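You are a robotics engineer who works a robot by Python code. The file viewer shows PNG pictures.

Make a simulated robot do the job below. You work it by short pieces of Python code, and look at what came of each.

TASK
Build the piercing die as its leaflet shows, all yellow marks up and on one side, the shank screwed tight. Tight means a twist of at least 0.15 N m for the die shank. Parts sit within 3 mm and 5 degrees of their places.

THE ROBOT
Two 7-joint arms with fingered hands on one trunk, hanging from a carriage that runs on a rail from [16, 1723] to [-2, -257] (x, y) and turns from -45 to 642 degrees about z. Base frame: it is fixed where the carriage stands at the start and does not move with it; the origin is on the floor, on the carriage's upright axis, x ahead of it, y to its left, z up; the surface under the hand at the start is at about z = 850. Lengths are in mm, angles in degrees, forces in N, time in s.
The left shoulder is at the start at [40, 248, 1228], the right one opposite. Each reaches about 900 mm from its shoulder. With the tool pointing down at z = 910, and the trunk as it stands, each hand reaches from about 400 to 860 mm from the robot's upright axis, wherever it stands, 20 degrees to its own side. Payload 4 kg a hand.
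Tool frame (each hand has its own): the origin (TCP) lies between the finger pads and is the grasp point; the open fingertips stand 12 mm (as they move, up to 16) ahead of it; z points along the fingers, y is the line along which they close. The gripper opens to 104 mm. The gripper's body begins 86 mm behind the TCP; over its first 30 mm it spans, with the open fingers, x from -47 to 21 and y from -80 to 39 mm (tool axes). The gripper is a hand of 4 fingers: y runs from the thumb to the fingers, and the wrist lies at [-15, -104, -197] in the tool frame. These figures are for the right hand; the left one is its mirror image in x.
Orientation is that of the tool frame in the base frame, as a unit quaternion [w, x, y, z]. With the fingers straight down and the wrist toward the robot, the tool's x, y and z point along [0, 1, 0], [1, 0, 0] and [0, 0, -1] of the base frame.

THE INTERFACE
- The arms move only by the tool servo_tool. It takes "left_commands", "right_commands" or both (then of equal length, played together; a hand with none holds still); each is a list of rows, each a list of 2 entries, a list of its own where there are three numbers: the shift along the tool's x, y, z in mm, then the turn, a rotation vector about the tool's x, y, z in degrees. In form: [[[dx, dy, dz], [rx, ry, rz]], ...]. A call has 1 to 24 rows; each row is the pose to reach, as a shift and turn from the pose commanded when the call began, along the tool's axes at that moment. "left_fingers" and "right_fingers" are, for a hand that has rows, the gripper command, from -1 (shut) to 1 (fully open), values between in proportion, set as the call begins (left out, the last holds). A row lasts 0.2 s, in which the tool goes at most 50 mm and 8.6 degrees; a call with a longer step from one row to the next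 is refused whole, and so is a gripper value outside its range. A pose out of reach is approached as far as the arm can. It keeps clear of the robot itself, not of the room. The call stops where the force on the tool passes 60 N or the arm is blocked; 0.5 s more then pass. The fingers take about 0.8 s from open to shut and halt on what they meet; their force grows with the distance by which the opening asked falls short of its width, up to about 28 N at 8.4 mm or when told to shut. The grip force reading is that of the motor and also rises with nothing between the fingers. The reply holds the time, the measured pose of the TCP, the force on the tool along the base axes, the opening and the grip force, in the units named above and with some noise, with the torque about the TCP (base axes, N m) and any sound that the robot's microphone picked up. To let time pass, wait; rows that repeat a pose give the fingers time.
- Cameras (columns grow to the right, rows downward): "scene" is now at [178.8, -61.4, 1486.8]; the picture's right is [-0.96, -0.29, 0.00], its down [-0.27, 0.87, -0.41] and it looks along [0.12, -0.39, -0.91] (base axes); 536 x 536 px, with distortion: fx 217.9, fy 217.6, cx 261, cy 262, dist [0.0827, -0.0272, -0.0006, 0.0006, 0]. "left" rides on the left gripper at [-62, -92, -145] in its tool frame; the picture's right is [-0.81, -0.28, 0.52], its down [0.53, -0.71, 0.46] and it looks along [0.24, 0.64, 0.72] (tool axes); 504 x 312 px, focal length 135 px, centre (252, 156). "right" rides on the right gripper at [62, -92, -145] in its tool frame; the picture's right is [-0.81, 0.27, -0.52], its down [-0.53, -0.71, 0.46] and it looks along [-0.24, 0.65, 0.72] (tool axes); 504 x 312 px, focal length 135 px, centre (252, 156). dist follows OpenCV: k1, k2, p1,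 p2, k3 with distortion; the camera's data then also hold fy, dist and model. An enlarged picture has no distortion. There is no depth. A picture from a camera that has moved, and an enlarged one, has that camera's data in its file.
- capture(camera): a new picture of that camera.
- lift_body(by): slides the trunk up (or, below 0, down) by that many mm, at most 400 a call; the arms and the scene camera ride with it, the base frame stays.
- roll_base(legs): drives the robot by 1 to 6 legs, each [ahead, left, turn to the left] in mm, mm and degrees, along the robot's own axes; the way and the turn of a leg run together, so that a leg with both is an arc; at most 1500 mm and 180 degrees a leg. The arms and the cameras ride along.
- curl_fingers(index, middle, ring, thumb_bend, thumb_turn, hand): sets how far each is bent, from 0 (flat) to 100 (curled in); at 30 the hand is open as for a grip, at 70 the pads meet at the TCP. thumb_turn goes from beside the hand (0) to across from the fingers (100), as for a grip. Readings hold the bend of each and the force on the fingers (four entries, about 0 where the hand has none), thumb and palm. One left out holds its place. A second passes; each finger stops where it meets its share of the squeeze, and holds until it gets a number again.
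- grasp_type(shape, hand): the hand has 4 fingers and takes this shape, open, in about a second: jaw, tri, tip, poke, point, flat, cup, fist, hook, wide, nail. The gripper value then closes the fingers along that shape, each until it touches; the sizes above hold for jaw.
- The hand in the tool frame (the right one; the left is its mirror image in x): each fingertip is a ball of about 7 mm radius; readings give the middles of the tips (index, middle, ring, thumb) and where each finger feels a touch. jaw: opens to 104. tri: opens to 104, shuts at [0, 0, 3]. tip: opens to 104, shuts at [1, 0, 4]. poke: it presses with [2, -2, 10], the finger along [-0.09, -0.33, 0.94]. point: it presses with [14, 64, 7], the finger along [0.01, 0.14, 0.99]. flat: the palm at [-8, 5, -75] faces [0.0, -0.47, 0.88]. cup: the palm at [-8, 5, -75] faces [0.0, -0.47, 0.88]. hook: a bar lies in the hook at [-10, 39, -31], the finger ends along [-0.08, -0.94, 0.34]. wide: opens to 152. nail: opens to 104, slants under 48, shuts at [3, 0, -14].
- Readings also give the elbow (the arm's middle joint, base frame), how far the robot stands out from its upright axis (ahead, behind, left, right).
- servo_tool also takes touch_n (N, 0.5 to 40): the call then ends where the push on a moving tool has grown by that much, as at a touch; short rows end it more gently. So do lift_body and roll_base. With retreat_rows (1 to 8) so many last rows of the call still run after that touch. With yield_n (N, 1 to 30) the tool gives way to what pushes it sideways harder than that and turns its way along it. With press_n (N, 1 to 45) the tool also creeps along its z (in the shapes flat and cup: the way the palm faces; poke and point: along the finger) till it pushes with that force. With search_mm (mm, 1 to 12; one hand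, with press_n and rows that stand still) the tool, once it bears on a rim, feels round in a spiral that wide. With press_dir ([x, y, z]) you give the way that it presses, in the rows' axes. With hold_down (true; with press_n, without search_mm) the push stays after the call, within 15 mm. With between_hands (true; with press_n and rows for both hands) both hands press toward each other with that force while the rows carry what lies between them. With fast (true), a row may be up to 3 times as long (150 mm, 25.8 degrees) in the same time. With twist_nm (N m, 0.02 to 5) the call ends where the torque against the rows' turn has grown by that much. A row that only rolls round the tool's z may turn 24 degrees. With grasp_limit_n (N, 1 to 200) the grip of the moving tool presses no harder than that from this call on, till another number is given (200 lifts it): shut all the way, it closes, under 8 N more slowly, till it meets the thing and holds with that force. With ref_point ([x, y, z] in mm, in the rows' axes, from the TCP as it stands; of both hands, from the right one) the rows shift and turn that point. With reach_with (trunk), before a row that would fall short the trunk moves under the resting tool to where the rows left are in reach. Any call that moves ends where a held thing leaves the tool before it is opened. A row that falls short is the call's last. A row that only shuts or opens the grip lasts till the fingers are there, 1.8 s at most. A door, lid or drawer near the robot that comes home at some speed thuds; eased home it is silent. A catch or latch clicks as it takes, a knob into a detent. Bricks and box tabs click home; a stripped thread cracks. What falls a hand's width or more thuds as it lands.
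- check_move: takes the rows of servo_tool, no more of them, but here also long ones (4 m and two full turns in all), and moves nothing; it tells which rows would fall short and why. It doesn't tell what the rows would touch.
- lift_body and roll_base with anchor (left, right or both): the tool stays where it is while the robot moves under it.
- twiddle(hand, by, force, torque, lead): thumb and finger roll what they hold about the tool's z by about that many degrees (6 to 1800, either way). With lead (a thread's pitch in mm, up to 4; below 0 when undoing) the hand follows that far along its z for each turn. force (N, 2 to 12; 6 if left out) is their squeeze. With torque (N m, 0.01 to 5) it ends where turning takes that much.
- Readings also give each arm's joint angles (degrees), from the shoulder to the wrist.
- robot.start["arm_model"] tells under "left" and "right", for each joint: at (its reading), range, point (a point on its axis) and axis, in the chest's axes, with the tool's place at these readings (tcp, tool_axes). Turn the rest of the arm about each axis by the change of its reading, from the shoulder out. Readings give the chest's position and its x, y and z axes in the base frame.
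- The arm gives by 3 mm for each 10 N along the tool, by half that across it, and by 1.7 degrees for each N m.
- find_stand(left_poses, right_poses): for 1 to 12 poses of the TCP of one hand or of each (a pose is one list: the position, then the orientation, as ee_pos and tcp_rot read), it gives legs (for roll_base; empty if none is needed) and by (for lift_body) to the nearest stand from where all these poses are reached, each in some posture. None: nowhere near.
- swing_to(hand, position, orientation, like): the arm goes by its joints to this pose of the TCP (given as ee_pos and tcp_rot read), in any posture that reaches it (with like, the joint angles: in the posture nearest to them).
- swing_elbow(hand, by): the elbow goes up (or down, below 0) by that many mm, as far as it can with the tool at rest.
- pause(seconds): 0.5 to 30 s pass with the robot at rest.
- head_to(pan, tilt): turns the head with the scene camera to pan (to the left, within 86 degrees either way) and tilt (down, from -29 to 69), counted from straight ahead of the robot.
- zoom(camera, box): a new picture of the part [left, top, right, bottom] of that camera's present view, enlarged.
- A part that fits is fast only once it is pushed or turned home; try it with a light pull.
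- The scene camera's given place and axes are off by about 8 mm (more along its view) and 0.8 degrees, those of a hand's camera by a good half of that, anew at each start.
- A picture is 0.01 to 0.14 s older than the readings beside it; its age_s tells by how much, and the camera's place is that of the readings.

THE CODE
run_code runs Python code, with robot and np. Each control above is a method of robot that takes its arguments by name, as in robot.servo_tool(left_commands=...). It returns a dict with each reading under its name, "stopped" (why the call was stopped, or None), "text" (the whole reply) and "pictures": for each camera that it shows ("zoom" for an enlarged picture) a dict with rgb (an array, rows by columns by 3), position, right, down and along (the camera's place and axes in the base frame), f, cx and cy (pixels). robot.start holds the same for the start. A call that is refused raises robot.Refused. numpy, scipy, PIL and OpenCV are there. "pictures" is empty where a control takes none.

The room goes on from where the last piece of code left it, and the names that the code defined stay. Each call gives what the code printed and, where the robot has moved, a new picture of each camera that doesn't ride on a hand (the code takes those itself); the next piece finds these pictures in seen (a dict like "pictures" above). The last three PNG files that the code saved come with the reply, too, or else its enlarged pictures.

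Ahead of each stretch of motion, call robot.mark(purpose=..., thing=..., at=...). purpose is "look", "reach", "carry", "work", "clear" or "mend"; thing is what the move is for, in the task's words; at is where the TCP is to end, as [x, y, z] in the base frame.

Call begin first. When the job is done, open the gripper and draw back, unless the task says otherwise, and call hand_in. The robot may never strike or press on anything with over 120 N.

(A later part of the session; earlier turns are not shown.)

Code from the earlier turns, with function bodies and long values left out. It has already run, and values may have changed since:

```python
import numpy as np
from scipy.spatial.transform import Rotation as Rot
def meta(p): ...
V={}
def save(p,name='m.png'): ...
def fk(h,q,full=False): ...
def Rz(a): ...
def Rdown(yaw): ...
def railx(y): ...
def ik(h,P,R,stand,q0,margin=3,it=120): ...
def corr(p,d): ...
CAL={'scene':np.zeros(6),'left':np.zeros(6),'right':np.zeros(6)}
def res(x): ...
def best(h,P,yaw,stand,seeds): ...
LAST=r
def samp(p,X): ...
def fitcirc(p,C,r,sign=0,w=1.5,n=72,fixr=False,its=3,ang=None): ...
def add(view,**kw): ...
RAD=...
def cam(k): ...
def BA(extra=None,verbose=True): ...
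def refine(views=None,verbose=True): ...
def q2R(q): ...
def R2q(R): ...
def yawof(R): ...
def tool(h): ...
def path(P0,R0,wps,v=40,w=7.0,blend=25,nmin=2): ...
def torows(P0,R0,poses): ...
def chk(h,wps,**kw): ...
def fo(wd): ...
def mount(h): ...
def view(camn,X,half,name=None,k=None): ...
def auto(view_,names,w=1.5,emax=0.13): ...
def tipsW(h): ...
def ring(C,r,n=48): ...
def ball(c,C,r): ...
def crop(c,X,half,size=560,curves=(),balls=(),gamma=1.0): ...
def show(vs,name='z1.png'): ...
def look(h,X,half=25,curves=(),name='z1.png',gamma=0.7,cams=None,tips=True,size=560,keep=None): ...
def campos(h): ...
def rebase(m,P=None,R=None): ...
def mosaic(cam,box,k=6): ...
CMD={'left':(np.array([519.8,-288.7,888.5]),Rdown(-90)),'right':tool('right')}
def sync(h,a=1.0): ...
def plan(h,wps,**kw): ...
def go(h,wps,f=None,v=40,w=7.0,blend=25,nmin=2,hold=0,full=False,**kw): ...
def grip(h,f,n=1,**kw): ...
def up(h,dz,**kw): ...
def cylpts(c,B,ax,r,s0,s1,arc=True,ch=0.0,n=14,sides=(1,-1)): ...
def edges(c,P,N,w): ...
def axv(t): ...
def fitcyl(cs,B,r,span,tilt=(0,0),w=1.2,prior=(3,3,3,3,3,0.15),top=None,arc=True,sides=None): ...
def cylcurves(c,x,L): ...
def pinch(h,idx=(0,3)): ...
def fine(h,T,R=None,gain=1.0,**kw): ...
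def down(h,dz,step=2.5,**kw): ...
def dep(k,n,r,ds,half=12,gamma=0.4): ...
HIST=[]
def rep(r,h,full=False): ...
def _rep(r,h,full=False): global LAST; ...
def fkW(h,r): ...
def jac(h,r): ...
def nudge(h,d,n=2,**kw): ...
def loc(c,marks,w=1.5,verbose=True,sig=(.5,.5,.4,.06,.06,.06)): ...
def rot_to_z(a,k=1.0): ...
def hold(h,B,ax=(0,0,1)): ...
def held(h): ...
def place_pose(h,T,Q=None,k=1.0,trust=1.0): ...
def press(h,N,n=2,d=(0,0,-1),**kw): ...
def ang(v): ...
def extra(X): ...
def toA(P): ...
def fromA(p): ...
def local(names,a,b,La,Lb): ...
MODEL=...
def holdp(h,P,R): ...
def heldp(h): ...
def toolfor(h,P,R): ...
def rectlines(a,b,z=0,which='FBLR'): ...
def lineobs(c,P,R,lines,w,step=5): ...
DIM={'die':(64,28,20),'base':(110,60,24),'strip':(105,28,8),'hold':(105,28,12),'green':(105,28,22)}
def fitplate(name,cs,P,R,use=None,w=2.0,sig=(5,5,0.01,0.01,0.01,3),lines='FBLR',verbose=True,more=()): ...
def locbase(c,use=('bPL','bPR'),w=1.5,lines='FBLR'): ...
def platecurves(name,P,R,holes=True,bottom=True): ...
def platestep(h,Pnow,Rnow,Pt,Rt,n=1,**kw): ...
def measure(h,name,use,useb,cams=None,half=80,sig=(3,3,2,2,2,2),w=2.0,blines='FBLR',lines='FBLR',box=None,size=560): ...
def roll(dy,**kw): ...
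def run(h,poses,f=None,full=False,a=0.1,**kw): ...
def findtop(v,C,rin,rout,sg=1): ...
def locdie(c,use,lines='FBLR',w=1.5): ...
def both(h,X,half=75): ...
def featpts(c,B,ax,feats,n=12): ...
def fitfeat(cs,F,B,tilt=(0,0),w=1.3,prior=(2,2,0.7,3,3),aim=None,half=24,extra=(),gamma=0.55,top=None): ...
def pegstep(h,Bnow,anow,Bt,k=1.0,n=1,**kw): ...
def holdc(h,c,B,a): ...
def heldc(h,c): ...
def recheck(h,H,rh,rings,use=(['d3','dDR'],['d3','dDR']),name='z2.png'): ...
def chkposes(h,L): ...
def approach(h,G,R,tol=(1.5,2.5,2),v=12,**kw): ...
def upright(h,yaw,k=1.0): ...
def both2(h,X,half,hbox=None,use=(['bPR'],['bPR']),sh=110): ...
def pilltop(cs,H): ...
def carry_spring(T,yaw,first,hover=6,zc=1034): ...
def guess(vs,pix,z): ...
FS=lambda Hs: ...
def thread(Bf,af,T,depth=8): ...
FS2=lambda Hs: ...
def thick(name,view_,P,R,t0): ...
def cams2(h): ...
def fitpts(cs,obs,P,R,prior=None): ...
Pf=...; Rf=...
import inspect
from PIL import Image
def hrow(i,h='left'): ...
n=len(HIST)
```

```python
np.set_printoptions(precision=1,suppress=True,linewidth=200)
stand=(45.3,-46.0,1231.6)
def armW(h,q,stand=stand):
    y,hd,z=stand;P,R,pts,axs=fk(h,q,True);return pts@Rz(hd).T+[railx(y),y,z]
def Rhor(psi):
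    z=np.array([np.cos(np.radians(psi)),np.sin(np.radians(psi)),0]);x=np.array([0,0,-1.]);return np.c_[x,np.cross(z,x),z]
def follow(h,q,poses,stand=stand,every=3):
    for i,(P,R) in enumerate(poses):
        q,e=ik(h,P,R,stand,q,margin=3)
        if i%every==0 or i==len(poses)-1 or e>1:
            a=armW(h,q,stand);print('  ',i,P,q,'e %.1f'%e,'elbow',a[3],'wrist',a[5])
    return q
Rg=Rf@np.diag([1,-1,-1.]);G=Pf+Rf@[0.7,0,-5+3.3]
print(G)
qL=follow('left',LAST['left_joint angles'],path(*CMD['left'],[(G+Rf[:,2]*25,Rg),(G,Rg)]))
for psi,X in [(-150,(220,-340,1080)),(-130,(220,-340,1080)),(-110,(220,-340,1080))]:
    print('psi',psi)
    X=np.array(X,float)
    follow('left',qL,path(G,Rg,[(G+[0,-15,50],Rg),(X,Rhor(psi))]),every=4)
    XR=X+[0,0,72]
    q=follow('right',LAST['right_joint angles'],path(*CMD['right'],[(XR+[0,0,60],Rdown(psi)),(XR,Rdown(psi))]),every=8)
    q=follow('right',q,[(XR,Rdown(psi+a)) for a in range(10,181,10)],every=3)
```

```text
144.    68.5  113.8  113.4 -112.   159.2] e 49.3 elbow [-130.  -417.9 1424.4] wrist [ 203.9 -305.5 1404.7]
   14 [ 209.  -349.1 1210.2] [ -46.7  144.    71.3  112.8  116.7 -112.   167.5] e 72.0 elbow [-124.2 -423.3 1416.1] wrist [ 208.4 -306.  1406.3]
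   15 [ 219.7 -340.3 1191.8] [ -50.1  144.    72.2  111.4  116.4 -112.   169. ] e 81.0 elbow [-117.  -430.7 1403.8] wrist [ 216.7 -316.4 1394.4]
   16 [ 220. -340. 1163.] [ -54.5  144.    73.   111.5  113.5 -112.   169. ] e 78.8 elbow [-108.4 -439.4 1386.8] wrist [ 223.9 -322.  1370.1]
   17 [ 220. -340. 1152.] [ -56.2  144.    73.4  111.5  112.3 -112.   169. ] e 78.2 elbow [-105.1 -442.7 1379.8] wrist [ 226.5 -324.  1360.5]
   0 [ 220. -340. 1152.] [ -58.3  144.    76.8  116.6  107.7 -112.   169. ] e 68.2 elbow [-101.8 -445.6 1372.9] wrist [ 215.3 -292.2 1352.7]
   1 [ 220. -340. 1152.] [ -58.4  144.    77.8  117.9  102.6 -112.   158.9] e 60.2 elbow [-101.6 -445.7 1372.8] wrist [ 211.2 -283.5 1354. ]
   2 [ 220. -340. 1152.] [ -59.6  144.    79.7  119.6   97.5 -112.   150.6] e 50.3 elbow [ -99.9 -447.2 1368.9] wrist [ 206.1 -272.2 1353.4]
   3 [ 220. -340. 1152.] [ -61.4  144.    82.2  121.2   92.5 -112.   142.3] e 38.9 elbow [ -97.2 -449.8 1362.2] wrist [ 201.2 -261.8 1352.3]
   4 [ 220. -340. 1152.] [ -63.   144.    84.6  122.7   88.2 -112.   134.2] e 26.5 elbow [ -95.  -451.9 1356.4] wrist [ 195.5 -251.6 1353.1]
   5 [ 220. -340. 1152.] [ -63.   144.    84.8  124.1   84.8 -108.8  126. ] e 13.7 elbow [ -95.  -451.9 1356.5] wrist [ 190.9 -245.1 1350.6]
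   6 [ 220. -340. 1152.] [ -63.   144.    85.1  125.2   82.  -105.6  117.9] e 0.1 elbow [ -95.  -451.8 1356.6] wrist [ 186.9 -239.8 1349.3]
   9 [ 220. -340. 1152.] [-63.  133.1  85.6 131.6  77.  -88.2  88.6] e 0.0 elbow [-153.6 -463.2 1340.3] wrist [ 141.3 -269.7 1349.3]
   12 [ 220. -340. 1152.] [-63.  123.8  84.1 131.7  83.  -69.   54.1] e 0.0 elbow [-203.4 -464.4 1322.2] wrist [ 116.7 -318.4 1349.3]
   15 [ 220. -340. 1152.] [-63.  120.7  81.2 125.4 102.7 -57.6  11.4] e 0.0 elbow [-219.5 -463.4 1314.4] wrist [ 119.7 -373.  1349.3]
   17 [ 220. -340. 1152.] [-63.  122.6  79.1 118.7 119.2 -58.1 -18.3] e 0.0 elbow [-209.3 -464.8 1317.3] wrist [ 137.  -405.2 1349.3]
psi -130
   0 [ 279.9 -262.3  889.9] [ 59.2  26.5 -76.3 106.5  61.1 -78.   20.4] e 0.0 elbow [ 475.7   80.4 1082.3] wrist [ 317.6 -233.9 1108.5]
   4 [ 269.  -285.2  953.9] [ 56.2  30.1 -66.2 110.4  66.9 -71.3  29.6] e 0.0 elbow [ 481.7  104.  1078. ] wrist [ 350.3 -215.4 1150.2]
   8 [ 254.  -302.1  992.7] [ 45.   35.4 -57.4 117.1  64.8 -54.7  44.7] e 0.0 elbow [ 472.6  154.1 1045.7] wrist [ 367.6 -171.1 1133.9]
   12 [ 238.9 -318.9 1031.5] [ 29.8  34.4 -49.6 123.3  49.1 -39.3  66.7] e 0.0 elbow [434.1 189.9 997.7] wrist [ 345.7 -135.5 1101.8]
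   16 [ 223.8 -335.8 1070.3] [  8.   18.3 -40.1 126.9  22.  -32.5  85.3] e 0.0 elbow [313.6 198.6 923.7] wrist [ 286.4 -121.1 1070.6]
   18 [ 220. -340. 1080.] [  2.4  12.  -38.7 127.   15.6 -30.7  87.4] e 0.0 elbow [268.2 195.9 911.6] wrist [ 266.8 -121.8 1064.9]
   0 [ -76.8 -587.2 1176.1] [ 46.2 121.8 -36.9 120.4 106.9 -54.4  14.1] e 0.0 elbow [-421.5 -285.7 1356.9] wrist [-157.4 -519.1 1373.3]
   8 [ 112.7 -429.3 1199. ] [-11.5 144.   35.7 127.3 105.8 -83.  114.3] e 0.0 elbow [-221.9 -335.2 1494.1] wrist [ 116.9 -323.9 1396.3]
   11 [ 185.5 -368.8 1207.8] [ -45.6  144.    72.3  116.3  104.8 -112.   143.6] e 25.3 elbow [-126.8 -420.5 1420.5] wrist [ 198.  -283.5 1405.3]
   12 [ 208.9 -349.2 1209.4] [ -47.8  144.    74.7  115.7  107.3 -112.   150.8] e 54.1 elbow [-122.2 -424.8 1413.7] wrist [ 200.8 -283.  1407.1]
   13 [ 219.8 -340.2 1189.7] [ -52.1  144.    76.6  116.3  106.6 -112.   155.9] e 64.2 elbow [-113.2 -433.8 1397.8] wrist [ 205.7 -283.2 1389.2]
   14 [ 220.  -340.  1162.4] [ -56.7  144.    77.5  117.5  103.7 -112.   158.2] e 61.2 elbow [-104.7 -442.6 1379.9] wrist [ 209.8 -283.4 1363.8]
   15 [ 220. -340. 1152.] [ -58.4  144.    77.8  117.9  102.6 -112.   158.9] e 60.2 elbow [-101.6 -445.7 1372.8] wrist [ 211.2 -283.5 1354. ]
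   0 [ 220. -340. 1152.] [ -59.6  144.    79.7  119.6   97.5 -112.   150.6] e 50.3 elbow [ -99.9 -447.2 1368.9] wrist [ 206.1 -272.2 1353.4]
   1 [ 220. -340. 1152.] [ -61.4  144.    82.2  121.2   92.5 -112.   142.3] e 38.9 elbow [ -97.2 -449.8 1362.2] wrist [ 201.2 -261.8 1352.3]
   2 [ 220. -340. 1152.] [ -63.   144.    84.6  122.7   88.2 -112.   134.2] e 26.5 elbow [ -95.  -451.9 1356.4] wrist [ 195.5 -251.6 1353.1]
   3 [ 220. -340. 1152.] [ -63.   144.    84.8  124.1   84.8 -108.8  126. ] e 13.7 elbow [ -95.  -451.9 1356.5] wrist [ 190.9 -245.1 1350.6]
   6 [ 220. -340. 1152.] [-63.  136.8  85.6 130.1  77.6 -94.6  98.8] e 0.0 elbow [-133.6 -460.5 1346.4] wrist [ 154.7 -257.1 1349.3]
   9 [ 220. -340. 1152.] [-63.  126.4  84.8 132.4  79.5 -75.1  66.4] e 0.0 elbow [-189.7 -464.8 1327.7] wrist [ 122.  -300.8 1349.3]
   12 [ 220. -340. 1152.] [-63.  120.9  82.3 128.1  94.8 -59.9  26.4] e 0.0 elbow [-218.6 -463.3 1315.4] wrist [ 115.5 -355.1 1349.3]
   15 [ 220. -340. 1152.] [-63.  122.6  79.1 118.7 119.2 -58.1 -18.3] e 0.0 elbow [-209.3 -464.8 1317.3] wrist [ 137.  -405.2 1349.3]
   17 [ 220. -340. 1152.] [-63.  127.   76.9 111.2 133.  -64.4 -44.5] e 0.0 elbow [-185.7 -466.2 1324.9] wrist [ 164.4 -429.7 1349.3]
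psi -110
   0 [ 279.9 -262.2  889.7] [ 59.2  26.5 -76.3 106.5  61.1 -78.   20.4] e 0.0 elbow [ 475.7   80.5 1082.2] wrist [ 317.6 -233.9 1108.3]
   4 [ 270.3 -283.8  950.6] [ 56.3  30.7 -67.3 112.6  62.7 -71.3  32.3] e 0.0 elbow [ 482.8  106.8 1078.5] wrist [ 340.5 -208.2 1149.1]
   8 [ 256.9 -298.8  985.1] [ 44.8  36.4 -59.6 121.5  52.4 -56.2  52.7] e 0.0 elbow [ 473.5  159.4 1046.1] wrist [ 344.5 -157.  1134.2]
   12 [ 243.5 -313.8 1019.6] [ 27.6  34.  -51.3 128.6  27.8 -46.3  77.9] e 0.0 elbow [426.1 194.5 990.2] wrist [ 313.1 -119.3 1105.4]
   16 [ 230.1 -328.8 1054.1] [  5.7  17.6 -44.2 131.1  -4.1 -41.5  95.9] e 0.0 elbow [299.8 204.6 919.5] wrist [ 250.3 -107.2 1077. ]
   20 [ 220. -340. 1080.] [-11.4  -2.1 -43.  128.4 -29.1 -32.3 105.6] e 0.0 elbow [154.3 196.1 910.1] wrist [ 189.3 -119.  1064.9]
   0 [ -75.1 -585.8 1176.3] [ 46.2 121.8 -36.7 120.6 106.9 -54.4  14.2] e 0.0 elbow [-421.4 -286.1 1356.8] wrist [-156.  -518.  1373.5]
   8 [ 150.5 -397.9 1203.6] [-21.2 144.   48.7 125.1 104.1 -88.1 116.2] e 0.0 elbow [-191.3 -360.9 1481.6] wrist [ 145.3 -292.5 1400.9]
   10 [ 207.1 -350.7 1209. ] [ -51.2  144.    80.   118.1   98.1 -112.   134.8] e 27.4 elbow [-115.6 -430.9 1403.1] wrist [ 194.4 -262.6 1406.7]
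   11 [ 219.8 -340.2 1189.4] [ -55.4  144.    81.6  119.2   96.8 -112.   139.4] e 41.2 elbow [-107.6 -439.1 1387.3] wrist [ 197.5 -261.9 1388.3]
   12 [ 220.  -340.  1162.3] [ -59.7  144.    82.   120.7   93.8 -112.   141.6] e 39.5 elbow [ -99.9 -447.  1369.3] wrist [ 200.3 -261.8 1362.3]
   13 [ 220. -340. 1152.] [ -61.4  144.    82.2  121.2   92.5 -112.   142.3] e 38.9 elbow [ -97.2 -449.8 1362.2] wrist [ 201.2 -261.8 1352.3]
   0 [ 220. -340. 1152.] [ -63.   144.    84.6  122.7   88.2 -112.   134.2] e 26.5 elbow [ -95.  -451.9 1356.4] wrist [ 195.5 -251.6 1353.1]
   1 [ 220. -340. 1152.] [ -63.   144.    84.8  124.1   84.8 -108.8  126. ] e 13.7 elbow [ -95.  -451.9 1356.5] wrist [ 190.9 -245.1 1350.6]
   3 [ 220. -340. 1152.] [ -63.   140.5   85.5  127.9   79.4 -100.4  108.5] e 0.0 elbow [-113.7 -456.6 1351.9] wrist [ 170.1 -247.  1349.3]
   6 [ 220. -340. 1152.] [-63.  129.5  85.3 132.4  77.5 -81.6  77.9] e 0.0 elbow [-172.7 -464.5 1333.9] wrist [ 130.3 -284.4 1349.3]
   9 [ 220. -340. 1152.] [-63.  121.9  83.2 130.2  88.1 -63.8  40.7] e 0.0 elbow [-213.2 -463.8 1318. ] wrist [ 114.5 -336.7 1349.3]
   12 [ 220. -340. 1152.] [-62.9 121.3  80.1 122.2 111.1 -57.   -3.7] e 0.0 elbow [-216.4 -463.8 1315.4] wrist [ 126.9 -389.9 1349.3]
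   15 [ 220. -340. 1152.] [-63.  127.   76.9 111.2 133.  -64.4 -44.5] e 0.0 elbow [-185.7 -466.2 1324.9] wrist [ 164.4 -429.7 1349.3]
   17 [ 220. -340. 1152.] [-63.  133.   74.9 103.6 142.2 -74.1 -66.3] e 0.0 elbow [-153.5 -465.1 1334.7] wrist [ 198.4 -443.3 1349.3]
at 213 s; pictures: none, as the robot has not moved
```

```python
def yawrange(h,X,stand,q0,y0):
    q,e=ik(h,X,Rdown(y0),stand,q0,margin=6)
    if e>1: return None
    out=[]
    for sg in (-1,1):
        qq=q.copy();y=y0
        while abs(y-y0)<220:
            q2,e=ik(h,X,Rdown(y+sg*10),stand,qq,margin=6,it=40)
            if e>1:break
            qq=q2;y+=sg*10
        out.append(y)
    return out,q
for z in (1232,1330,1430):
    for X in [(220,-340),(120,-380),(150,-450),(50,-420),(300,-330),(250,-430)]:
        s=(45.3,-46,z);XR=np.array([*X,1130.])
        a=yawrange('right',XR,s,[40,30,-30,90,30,-80,30],-20);b=yawrange('right',XR,s,LAST['right_joint angles'],-20)
        ok=[]
        for psi in range(-200,-50,10):
            q,e=ik('left',XR-[0,0,72],Rhor(psi),s,[30,34,-50,120,49,-39,66],margin=6)
            if e<1: ok.append(psi)
        print(z,X,'R low',a and (a[0],a[1].round()),'R now',b and (b[0],b[1].round()),'L',ok and (min(ok),max(ok)))
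```

```text
1232 (220, -340) R low ([-160, 180], array([  53.,   34.,  -33.,  133.,   55., -108.,   39.])) R now ([-70, 90], array([-23., 140.,  38., 133.,  94., -37.,  58.])) L (-200, -60)
1232 (120, -380) R low None R now None L (-200, -80)
1232 (150, -450) R low ([-160, 160], array([  39.,   47.,  -12.,  129.,   64., -103.,   20.])) R now ([-160, 160], array([ 48.,  62., -25., 129.,  73., -89.,  25.])) L (-200, -80)
1232 (50, -420) R low None R now None L (-200, -100)
1232 (300, -330) R low ([-160, 160], array([  56.,   20.,  -38.,  120.,   44., -109.,   35.])) R now ([-20, 40], array([-54., 141.,  68., 120.,  83., -57.,  60.])) L (-200, -60)
1232 (250, -430) R low ([-170, 150], array([  51.,   31.,  -26.,  118.,   51., -105.,   22.])) R now ([-70, 70], array([-31., 139.,  37., 118., 102., -36.,  39.])) L (-200, -60)
1330 (220, -340) R low ([-140, 190], array([  33.,   34.,  -33.,  136.,   40., -100.,   32.])) R now ([-140, 190], array([ 45.,  45., -44., 136.,  48., -91.,  41.])) L (-200, -90)
1330 (120, -380) R low None R now None L (-200, -100)
1330 (150, -450) R low ([-150, 170], array([ 22.,  52., -13., 131.,  57., -87.,  18.])) R now ([-150, 170], array([ 31.,  65., -26., 131.,  63., -75.,  25.])) L (-190, -100)
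1330 (50, -420) R low None R now None L (-200, -110)
1330 (300, -330) R low ([-150, 180], array([ 42.,  23., -41., 123.,  34., -99.,  31.])) R now None L (-200, -80)
1330 (250, -430) R low ([-160, 160], array([ 38.,  35., -29., 120.,  45., -92.,  21.])) R now ([-160, 160], array([ 46.,  45., -40., 120.,  51., -85.,  28.])) L (-190, -90)
1430 (220, -340) R low ([-120, 190], array([ 20.,  38., -37., 133.,  30., -84.,  29.])) R now ([-120, 190], array([ 30.,  46., -47., 133.,  34., -79.,  38.])) L (-200, -70)
1430 (120, -380) R low None R now None L (-200, -80)
1430 (150, -450) R low ([-140, 170], array([ 10.,  55., -18., 128.,  48., -71.,  17.])) R now ([-140, 170], array([ 26.,  69., -39., 128.,  52., -60.,  27.])) L (-180, -100)
1430 (50, -420) R low None R now None L (-190, -110)
1430 (300, -330) R low ([-80, 180], array([ 30.,  26., -45., 120.,  25., -86.,  30.])) R now ([-130, 180], array([ 39.,  33., -54., 120.,  31., -82.,  38.])) L (-190, -70)
1430 (250, -430) R low ([-100, 170], array([ 27.,  38., -33., 118.,  38., -79.,  19.])) R now ([-140, 170], array([ 35.,  45., -43., 118.,  42., -73.,  26.])) L (-170, -90)
at 213 s; pictures: none, as the robot has not moved
```

```python
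for psi,X in [(-120,(215,-405,1070)),(-110,(200,-420,1070)),(-130,(170,-440,1070))]:
    X=np.array(X,float);XR=X+[0,0,72];print('==',psi,X)
    chkposes('left',[(G+Rf[:,2]*25,Rg),(G,Rg),(G+[0,-15,50],Rg),(X,Rhor(psi))])
    chkposes('right',[(XR+[-100,-60,60],psi+30),(XR+[0,0,55],psi),(XR,psi)]+[(XR,psi+a) for a in range(30,181,30)]+[(XR+[0,0,55],psi+180),(XR+[-200,-60,60],0)])
```

```text
== -120 [ 215. -405. 1070.]
every row is in reach
left fingertips at the last pose, as now bent (base frame): [[222.0, -413.0, 1079.0], [219.0, -411.0, 1061.0], [236.0, -353.0, 1045.0], [206.0, -403.0, 1070.0]]
every row is in reach
right fingertips at the last pose, as now bent (base frame): [[72.0, -460.0, 1199.0], [73.0, -477.0, 1198.0], [73.0, -494.0, 1202.0], [-45.0, -466.0, 1200.0]]
== -110 [ 200. -420. 1070.]
every row is in reach
left fingertips at the last pose, as now bent (base frame): [[208.0, -426.0, 1079.0], [206.0, -425.0, 1061.0], [212.0, -365.0, 1045.0], [191.0, -419.0, 1070.0]]
every row is in reach
right fingertips at the last pose, as now bent (base frame): [[57.0, -475.0, 1199.0], [58.0, -492.0, 1198.0], [58.0, -509.0, 1202.0], [-60.0, -481.0, 1200.0]]
== -130 [ 170. -440. 1070.]
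every row is in reach
left fingertips at the last pose, as now bent (base frame): [[175.0, -449.0, 1080.0], [173.0, -447.0, 1062.0], [199.0, -392.0, 1046.0], [161.0, -436.0, 1071.0]]
every row is in reach
right fingertips at the last pose, as now bent (base frame): [[27.0, -495.0, 1199.0], [28.0, -512.0, 1198.0], [28.0, -529.0, 1202.0], [-90.0, -501.0, 1200.0]]
at 213 s; pictures: scene
```

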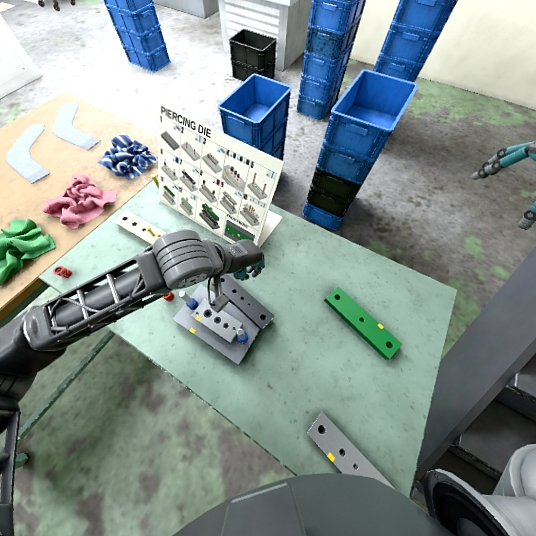

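```python
np.set_printoptions(precision=2,suppress=True,linewidth=200)
robot.mark(purpose='mend',thing='stripper plate (fell upside down): grip it to turn it over',at=[float(v) for v in G])
rep(robot.grasp_type(shape='tri',hand='right'),'right')
r=go('left',[(G+Rf[:,2]*45,Rg),(G+Rf[:,2]*18,Rg)],f=fo(66),v=30,full=True)
cs=[corr(mosaic('left',[170,70,420,290],k=5),CAL['left']),corr(view('scene',Pf,150),CAL['scene'])]
V['fl1']=cs
P2,R2=fitplate('strip',cs,Pf,Rf,sig=(3,3,2,1.5,1.5,2),lines='FBLR')
T=tipsW('left');print('tips in plate frame',(T[[0,1,3]]-P2)@R2)
show([crop(c,Pf,110,size=900,curves=platecurves('strip',P2,R2),balls=T[[0,1,3]],gamma=0.7) for c in cs])
```

```text
t213.7 right [ -86.2 -595.7 1174.9] yaw -46.0 tilt [-0.04  0.11] F [0.8, -0.5, -0.1] T [-0.02, 0.0, 0.03] w 102.0 g 0.1 ff [0.1, 0.0, 0.1, 0.0, 0.0, 0.0] | stop: None
t215.3 left [ 278.  -263.6  893.2] yaw -103.2 tilt [-0.32 18.9 ] F [-0.7, -1.1, 0.3] T [0.02, -0.01, 0.04] w 68.7 g 0.0 ff [0.0, 0.1, 0.1, 0.1, 0.1, 0.1] | stop: None
   tips [[-9.3, 39.6, 3.9], [8.3, 39.3, 3.6], [25.6, -7.9, -56.2], [0.4, -40.9, 2.8]] q [58.9, 26.1, -75.7, 106.2, 61.2, -78.3, 19.9] chest [0.6, 45.9, 1231.6]
   err [-2.    0.39  0.31]
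strip [ 278.33 -258.54  877.56] A [-19.59 -89.52   0.45] yaw -10.76 tilt [ -0.04 -18.51] used ['lstPL', 'lst2', 'lst3', 'sst1', 'sst3'] holeres 0.88 edges [78, 69] med 0.27
tips in plate frame [[-10.1  -39.29  12.38]
 [  7.51 -39.17  12.55]
 [  0.42  41.1   13.87]]
at 215 s; pictures: scene, z1.png
```

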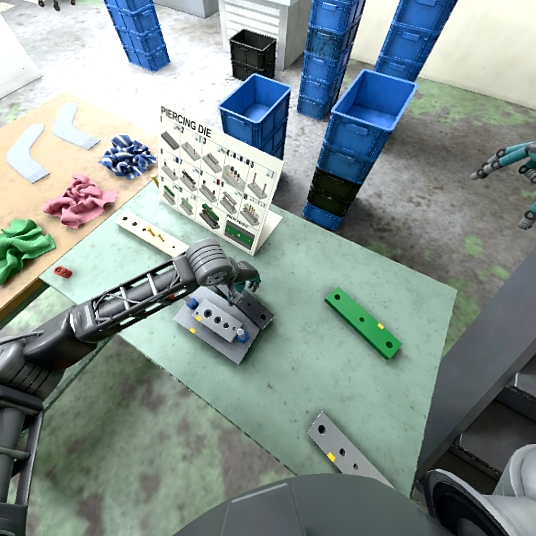

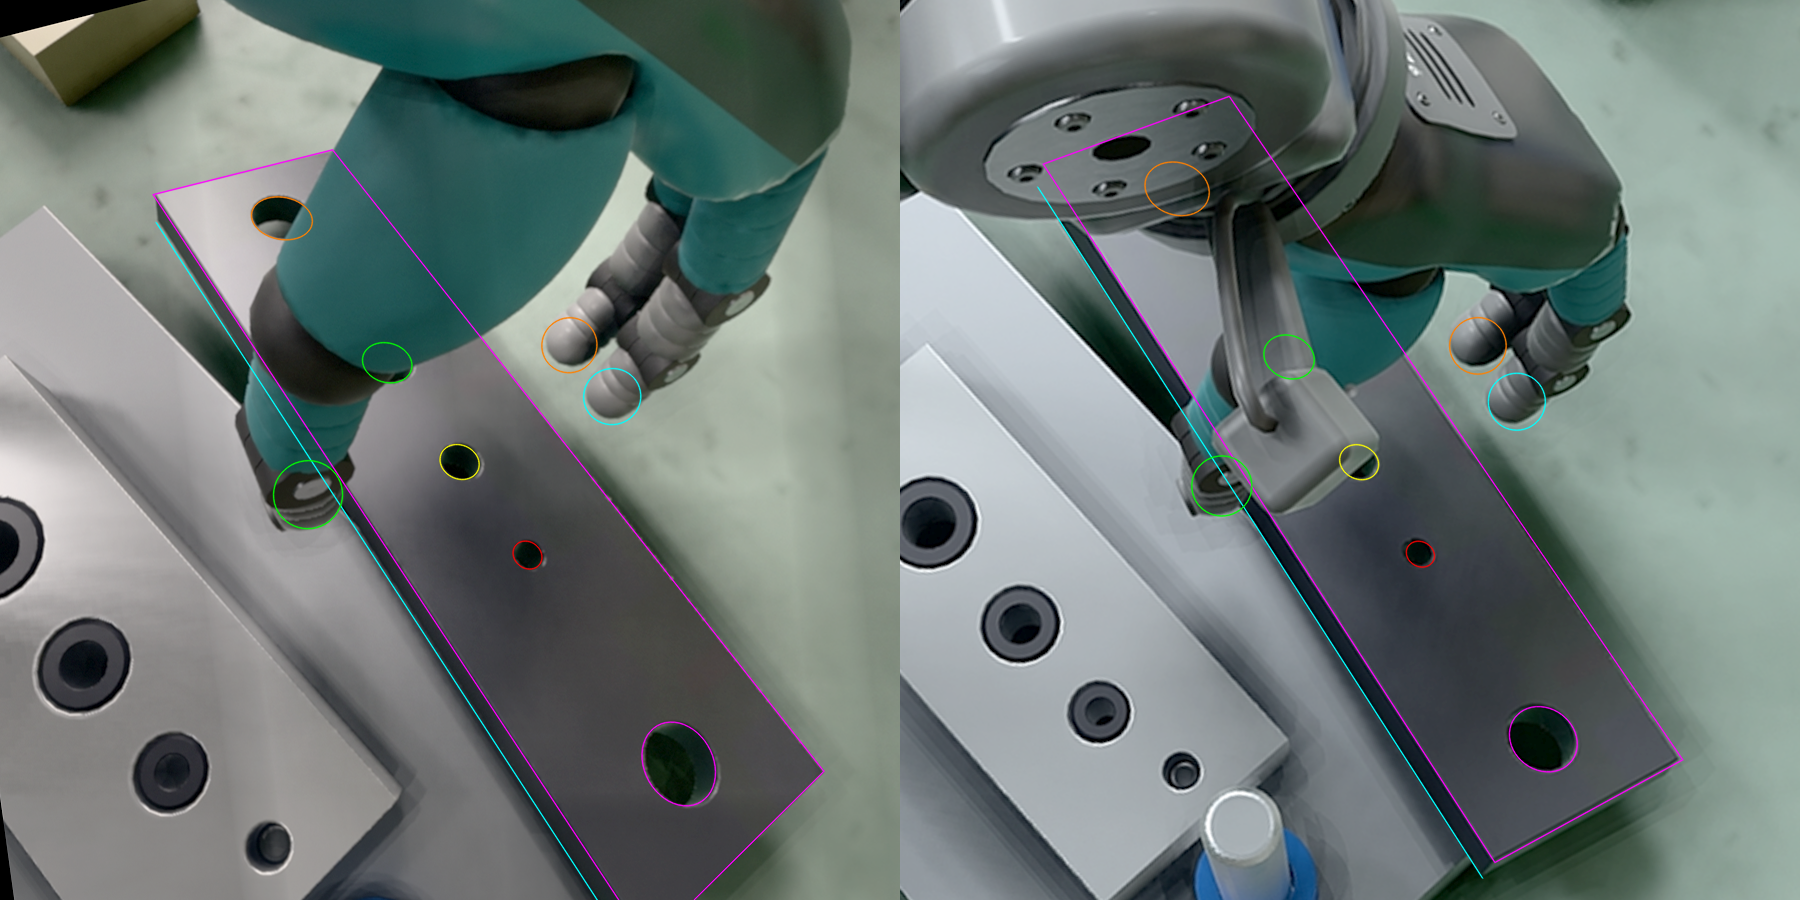

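```python
Rg2=Rot.from_rotvec(np.radians(-0.8)*R2[:,0]).as_matrix()@R2@np.diag([1,-1,-1.])
print('tilt',np.degrees(np.arcsin(Rg2[:2,2])))
G2=P2+R2@[0.4,-0.8,-7+3.4]
r=go('left',[(G2+R2[:,2]*4,Rg2),(G2,Rg2)],f=fo(63),v=5,touch_n=5,full=True,blend=2)
T=tipsW('left');print('tips in plate frame',(T[[0,1,3]]-P2)@R2);print([l for l in r['text'].split('\n') if 'left_touch' in l])
cs=[corr(mosaic('left',[170,70,420,290],k=5),CAL['left']),corr(view('scene',Pf,150),CAL['scene'])]
P3,R3=fitplate('strip',cs,P2,R2,sig=(3,3,2,1.5,1.5,2),lines='FBLR')
print('tips in plate frame',(T[[0,1,3]]-P3)@R3)
show([crop(c,Pf,60,size=900,curves=platecurves('strip',P3,R3),balls=T[[0,1,3]],gamma=0.7) for c in cs])
```

```text
tilt [-0.13 18.06]
t216.9 left [ 277.5 -258.3  874.9] yaw -102.5 tilt [-0.31 17.79] F [-0.3, -0.2, -0.5] T [0.03, 0.02, -0.01] w 64.6 g 0.1 ff [0.1, 0.0, 0.1, 0.1, 0.0, 0.0] | stop: None
   tips [[-9.2, 37.7, 4.2], [8.1, 38.9, 3.8], [25.4, -6.8, -54.8], [0.1, -39.1, 2.8]] q [56.9, 27.4, -76.7, 107.4, 58.3, -76.0, 20.7] chest [0.6, 45.9, 1231.5]
   err [-1.06 -0.1   1.03]
tips in plate frame [[ -9.88 -38.55  -6.22]
 [  7.42 -39.74  -5.86]
 [ -0.62  38.27  -5.95]]
[]
strip [ 279.32 -258.74  877.77] A [-18.6  -89.7    0.66] yaw -11.16 tilt [  0.31 -18.52] used ['lst2', 'lst3', 'sst2', 'sst3'] holeres 0.96 edges [63, 60] med 0.22
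tips in plate frame [[-10.47 -38.73  -6.59]
 [  6.84 -39.76  -6.13]
 [ -1.92  38.16  -6.19]]
at 217 s; pictures: scene, z1.png
```

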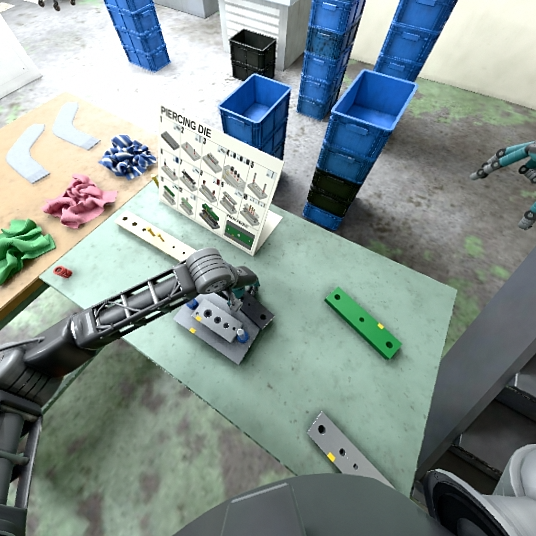

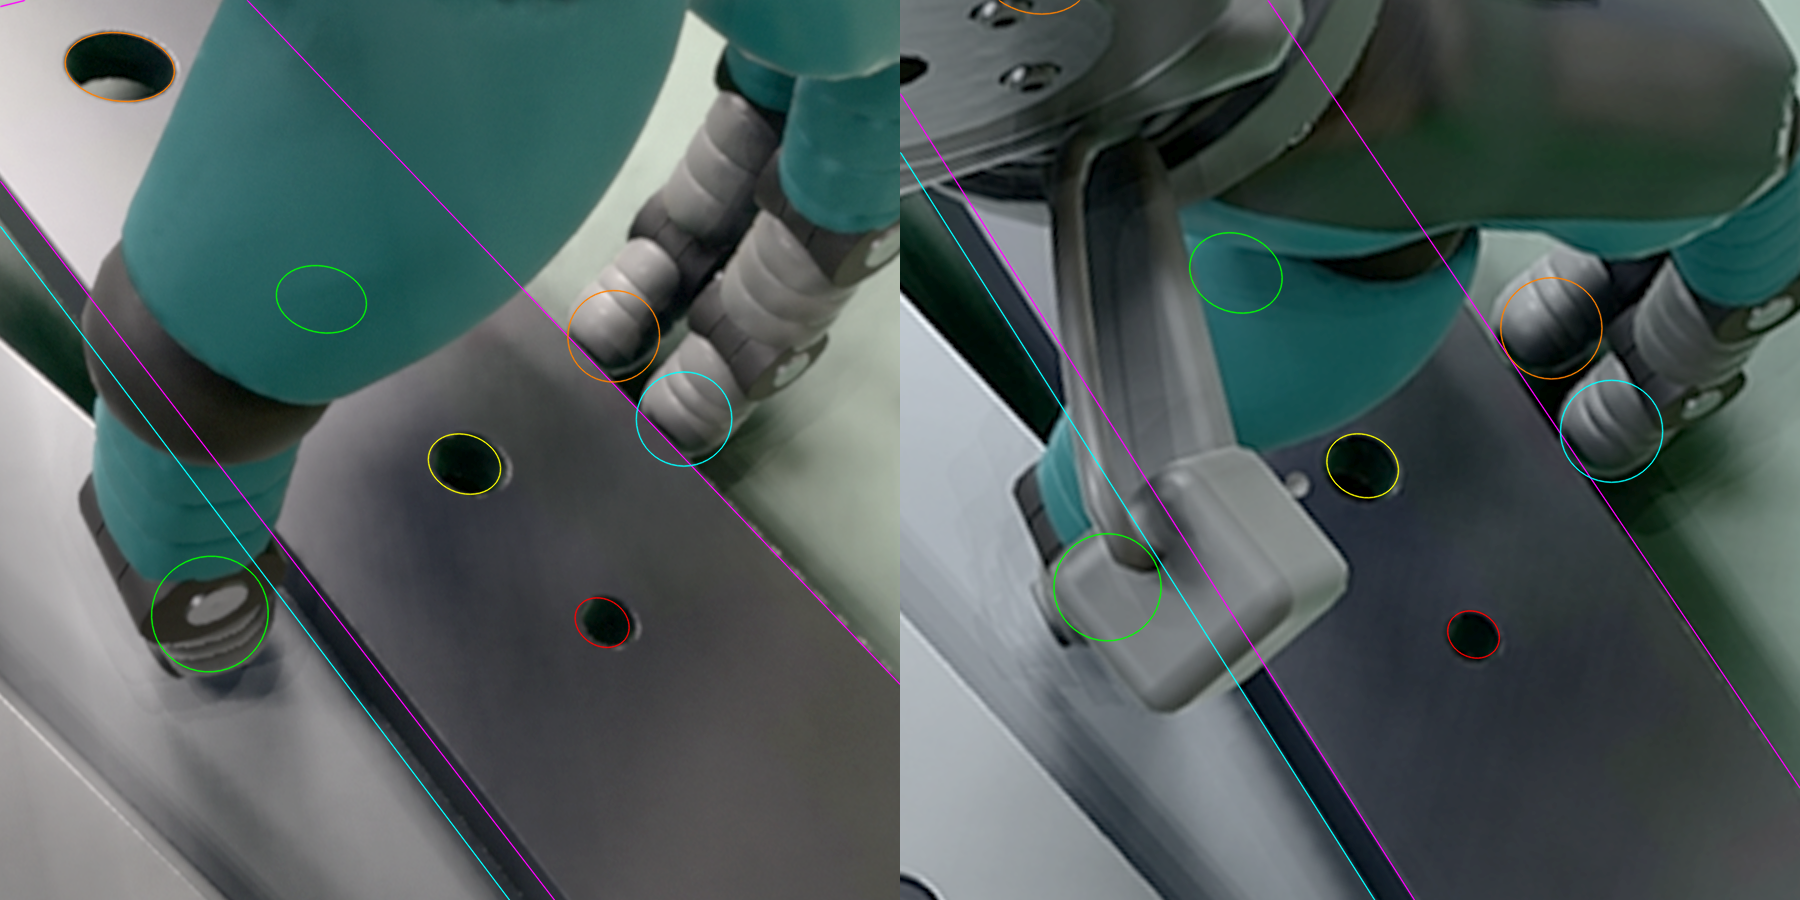

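```python
r=nudge('left',R3@[1.0,0.3,-3.0],n=3,touch_n=3,full=True)
T=tipsW('left');print('tips in plate frame',(T[[0,1,3]]-P3)@R3);print([l for l in r['text'].split('\n') if 'left_touch' in l])
```

```text
t217.8 left [ 277.5 -257.3  873.8] yaw -102.6 tilt [-0.3  17.79] F [-0.1, -0.2, 1.9] T [-0.01, 0.0, -0.02] w 64.6 g 0.0 ff [0.0, 1.0, 0.0, 0.0, 0.5, 0.0] | stop: None
   > left_touch: [-, [13.6, 37.8, 12.3], -, [1.2, -37.2, 9.9]]
   tips [[-9.2, 37.7, 4.2], [8.8, 38.6, 4.3], [25.4, -6.8, -54.8], [0.1, -39.1, 2.8]] q [56.7, 27.5, -76.7, 107.5, 58.1, -75.8, 20.7] chest [0.7, 45.8, 1231.6]
   err [-1.98 -0.14  2.65]
tips in plate frame [[-10.66 -38.14  -7.96]
 [  7.35 -38.9   -8.  ]
 [ -1.96  38.74  -7.55]]
['left_touch: [-, [13.6, 37.8, 12.3], -, [1.2, -37.2, 9.9]]']
at 218 s; pictures: scene
```

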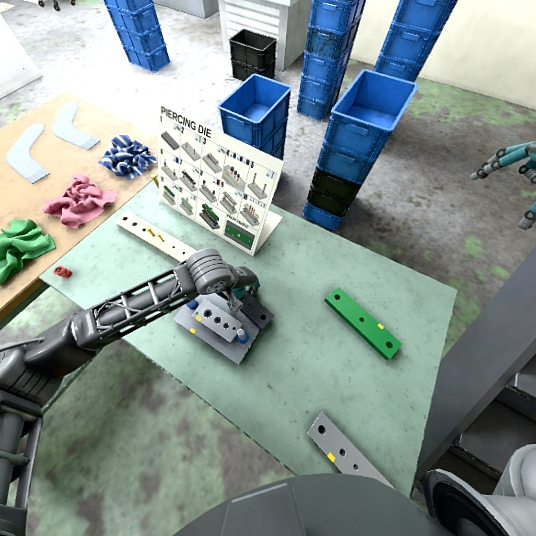

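```python
psi=-115;XH=np.array([200,-420,1070.]);XR=XH+[0,0,72]
chkposes('right',[(XR+[0,0,68],psi),(XR,psi)]+[(XR,psi+a) for a in range(30,181,30)])
robot.mark(purpose='mend',thing='stripper plate: right hand waits to take it over for the flip',at=[float(v) for v in XR+[0,0,68]])
r=go('right',[(XR+[0,0,68],Rdown(psi))],f=fo(50),full=True)
print(r['right_elbow'],r["right joints allow a turn about the tool's z of"] if "right joints allow a turn about the tool's z of" in r else None)
robot.mark(purpose='mend',thing='stripper plate: grip it',at=[float(v) for v in G2])
r=grip('left',-1,grasp_limit_n=200)
T=tipsW('left');print('tips in plate frame',(T[[0,1,3]]-P3)@R3)
cs=[corr(mosaic('left',[170,70,420,290],k=5),CAL['left']),corr(view('scene',Pf,150),CAL['scene'])]
P4,R4=fitplate('strip',cs,P3,R3,sig=(3,3,2,1.5,1.5,2),lines='FBLR')
print('tips in plate frame',(T[[0,1,3]]-P4)@R4)
show([crop(c,Pf,90,size=900,curves=platecurves('strip',P4,R4),balls=T[[0,1,3]],gamma=0.7) for c in cs])
```

```text
every row is in reach
right fingertips at the last pose, as now bent (base frame): [[215.0, -365.0, 1140.0], [232.0, -371.0, 1139.0], [218.0, -438.0, 1198.0], [173.0, -475.0, 1141.0]]
t220.6 right [ 199.4 -421.5 1210.3] yaw -115.1 tilt [-0.05 -0.22] F [0.9, -0.2, -1.3] T [-0.01, 0.03, 0.01] w 48.4 g 0.1 ff [0.0, 0.0, 0.1, 0.0, 0.0, 0.0] | stop: None
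   > left_touch: [-, [12.5, 38.1, 12.3], -, -]
   tips [[9.3, 31.5, 3.9], [-9.8, 31.9, 4.4], [-25.5, -7.3, -54.3], [0.3, -33.2, 2.9]] q [-47.0, 146.8, 69.4, 107.7, 97.9, -111.0, 131.5] chest [0.1, 45.8, 1232.0]
   err [-0.6 -1.5  0.3]
[-108.4, -417.5, 1422.5] [0.0, -230.0]
t222.6 left [ 278.8 -257.6  874.3] yaw -102.3 tilt [-0.19 18.21] F [1.1, 0.2, 4.5] T [0.28, -0.11, 0.05] w 43.7 g 27.4 ff [13.0, 13.2, 0.0, 0.1, 31.5, 0.1] | stop: None
   > left_touch: [[-8.3, 25.7, 4.4], [7.6, 25.3, 2.8], -, [1.0, -30.7, 4.8]]
   tips [[-8.9, 31.2, 4.6], [8.4, 30.1, 3.2], [24.7, -5.5, -61.5], [-0.1, -34.6, 3.0]] q [57.0, 27.2, -76.7, 107.2, 58.5, -76.5, 20.8] chest [0.3, 45.8, 1231.9]
   err [-0.68 -0.44  3.15]
tips in plate frame [[ -8.92 -31.5   -8.12]
 [  8.36 -30.15  -6.67]
 [ -1.06  34.42  -6.84]]
strip [ 280.   -257.92  877.62] A [-17.93 -88.88   0.51] yaw -11.63 tilt [  0.28 -18.52] used ['lst3', 'lstPR', 'sst3'] holeres 0.94 edges [52, 49] med 0.24
tips in plate frame [[ -9.16 -32.44  -7.71]
 [  8.11 -30.94  -6.27]
 [ -1.86  33.55  -6.44]]
at 223 s; pictures: scene, z1.png
```

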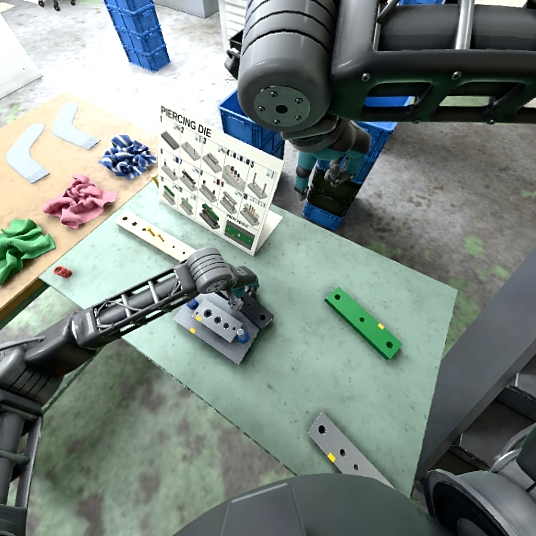

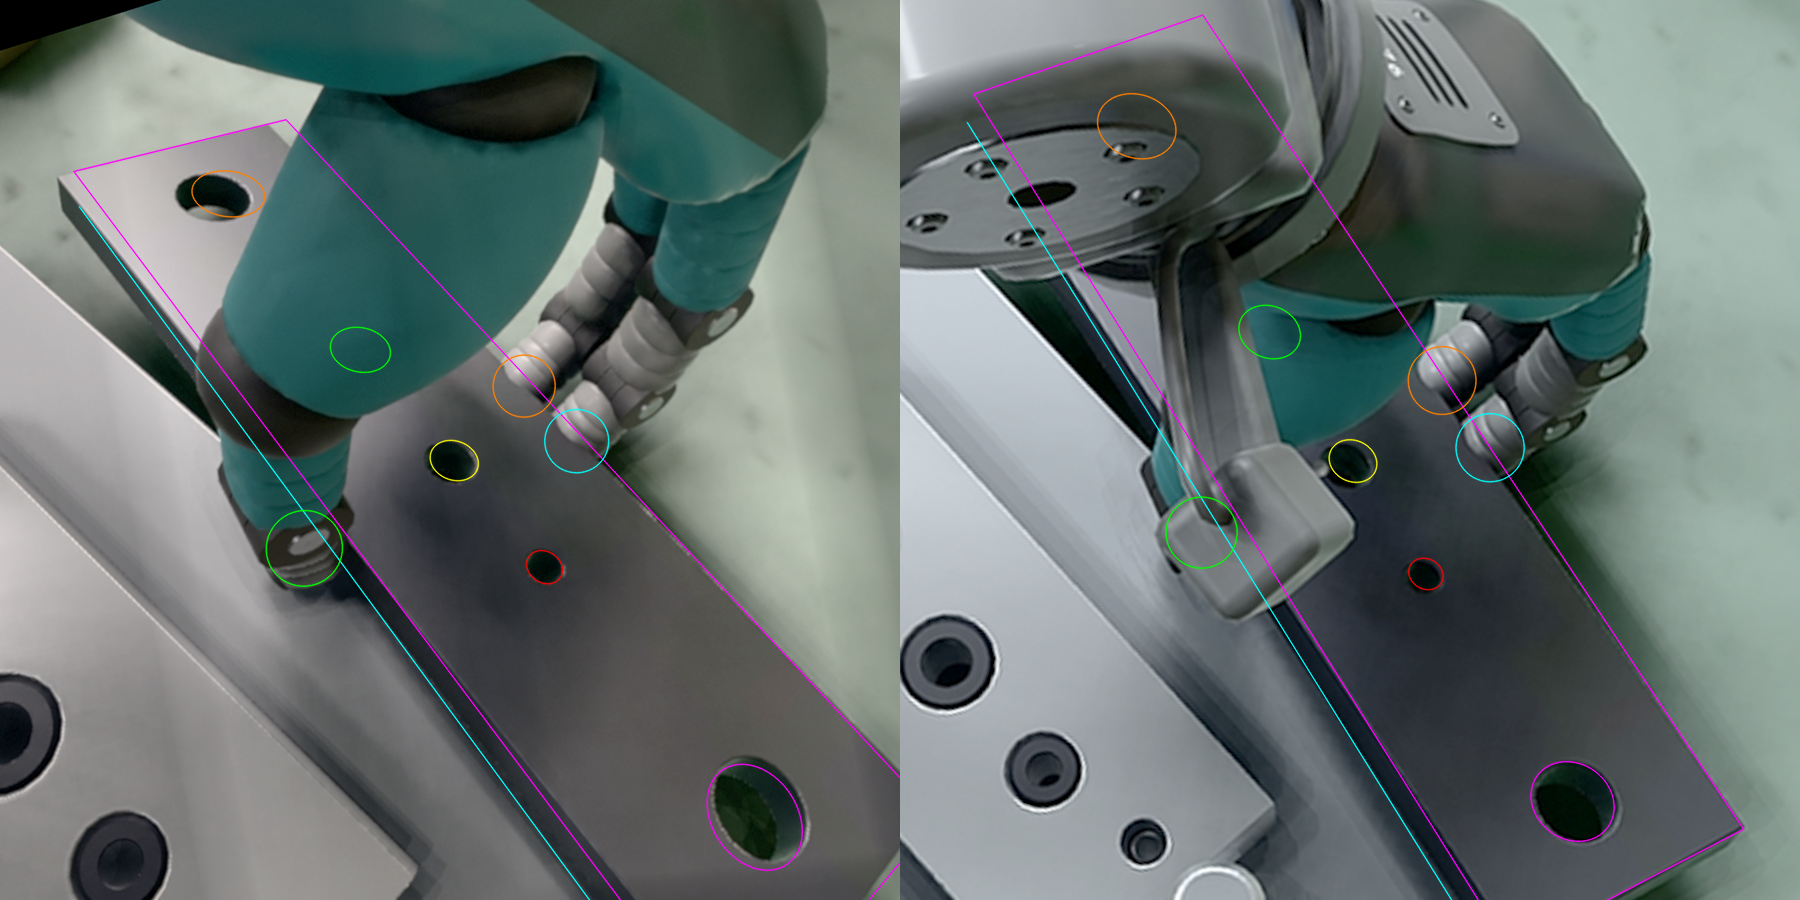

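```python
P4,R4=fitplate('strip',cs,P4+[0,0.5,0],Rz(2)@R4,sig=(3,3,2,2.5,2.5,3),lines='FBLR',w=3)
P4,R4=fitplate('strip',cs,P4,R4,sig=(3,3,2,2.5,2.5,3),lines='FBLR',w=2)
print('tips in plate frame',(T[[0,1,3]]-P4)@R4)
Xf=(T[0]+T[1])/2
a=[crop(c,Xf,25,size=700,curves=platecurves('strip',P4,R4),balls=T[[0,1]],gamma=0.6) for c in cs]
b=[crop(c,T[3],25,size=700,curves=platecurves('strip',P4,R4),balls=T[[3]],gamma=0.6) for c in cs[:1]]
show(a+b)
show([crop(c,Pf,120,size=900,curves=platecurves('strip',P4,R4),gamma=0.7) for c in cs],'z2.png')
```

```text
strip [ 280.4  -256.94  877.35] A [-17.54 -87.89   0.24] yaw -10.08 tilt [ -0.09 -19.37] used ['lst2', 'lst3', 'sst2', 'sst3', 'sstPR'] holeres 0.78 edges [75, 56] med 0.19
strip [ 280.38 -256.95  877.32] A [-17.55 -87.9    0.21] yaw -10.10 tilt [ -0.08 -19.29] used ['lst2', 'lst3', 'sst2', 'sst3', 'sstPR'] holeres 0.78 edges [74, 51] med 0.18
tips in plate frame [[-10.35 -33.14  -6.58]
 [  6.96 -32.12  -5.21]
 [ -1.11  32.62  -6.33]]
at 223 s; pictures: z2.png
```

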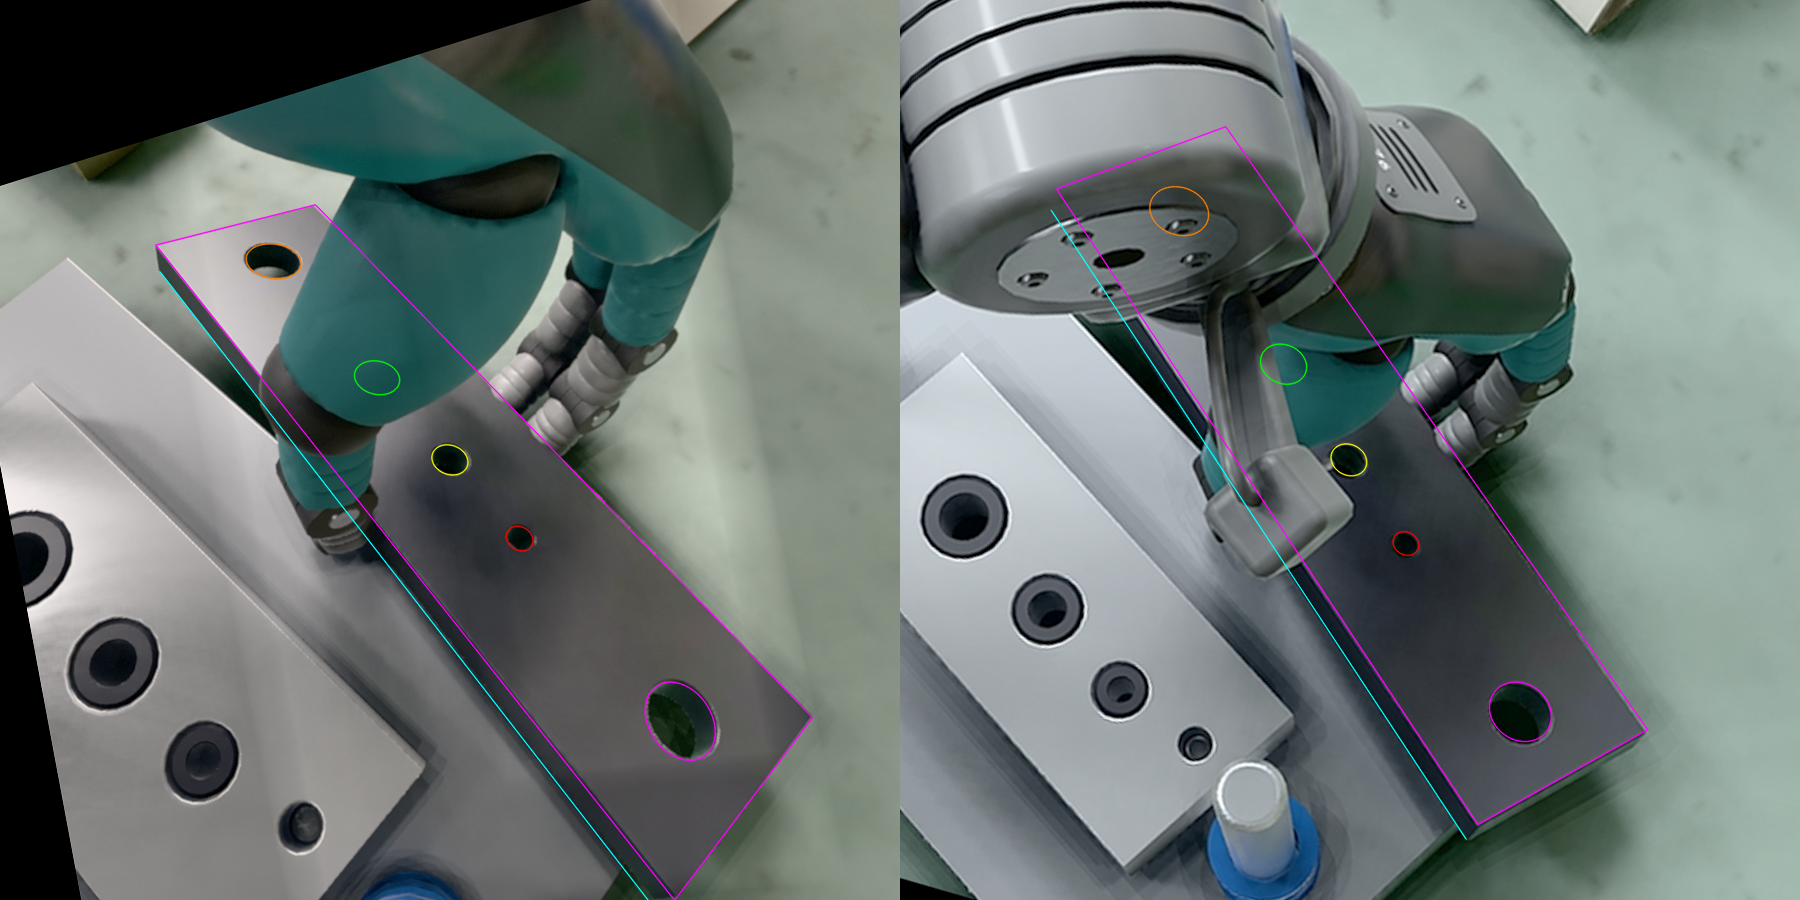

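```python
a=[crop(c,Xf,22,size=700,curves=platecurves('strip',P4,R4),balls=T[[0,1]],gamma=0.6) for c in cs]
Image.fromarray(np.vstack([np.hstack([v['draw'] for v in a]),np.hstack([v['rgb'] for v in a])])).save('z3.png')
```

```text
at 223 s; pictures: z3.png
```

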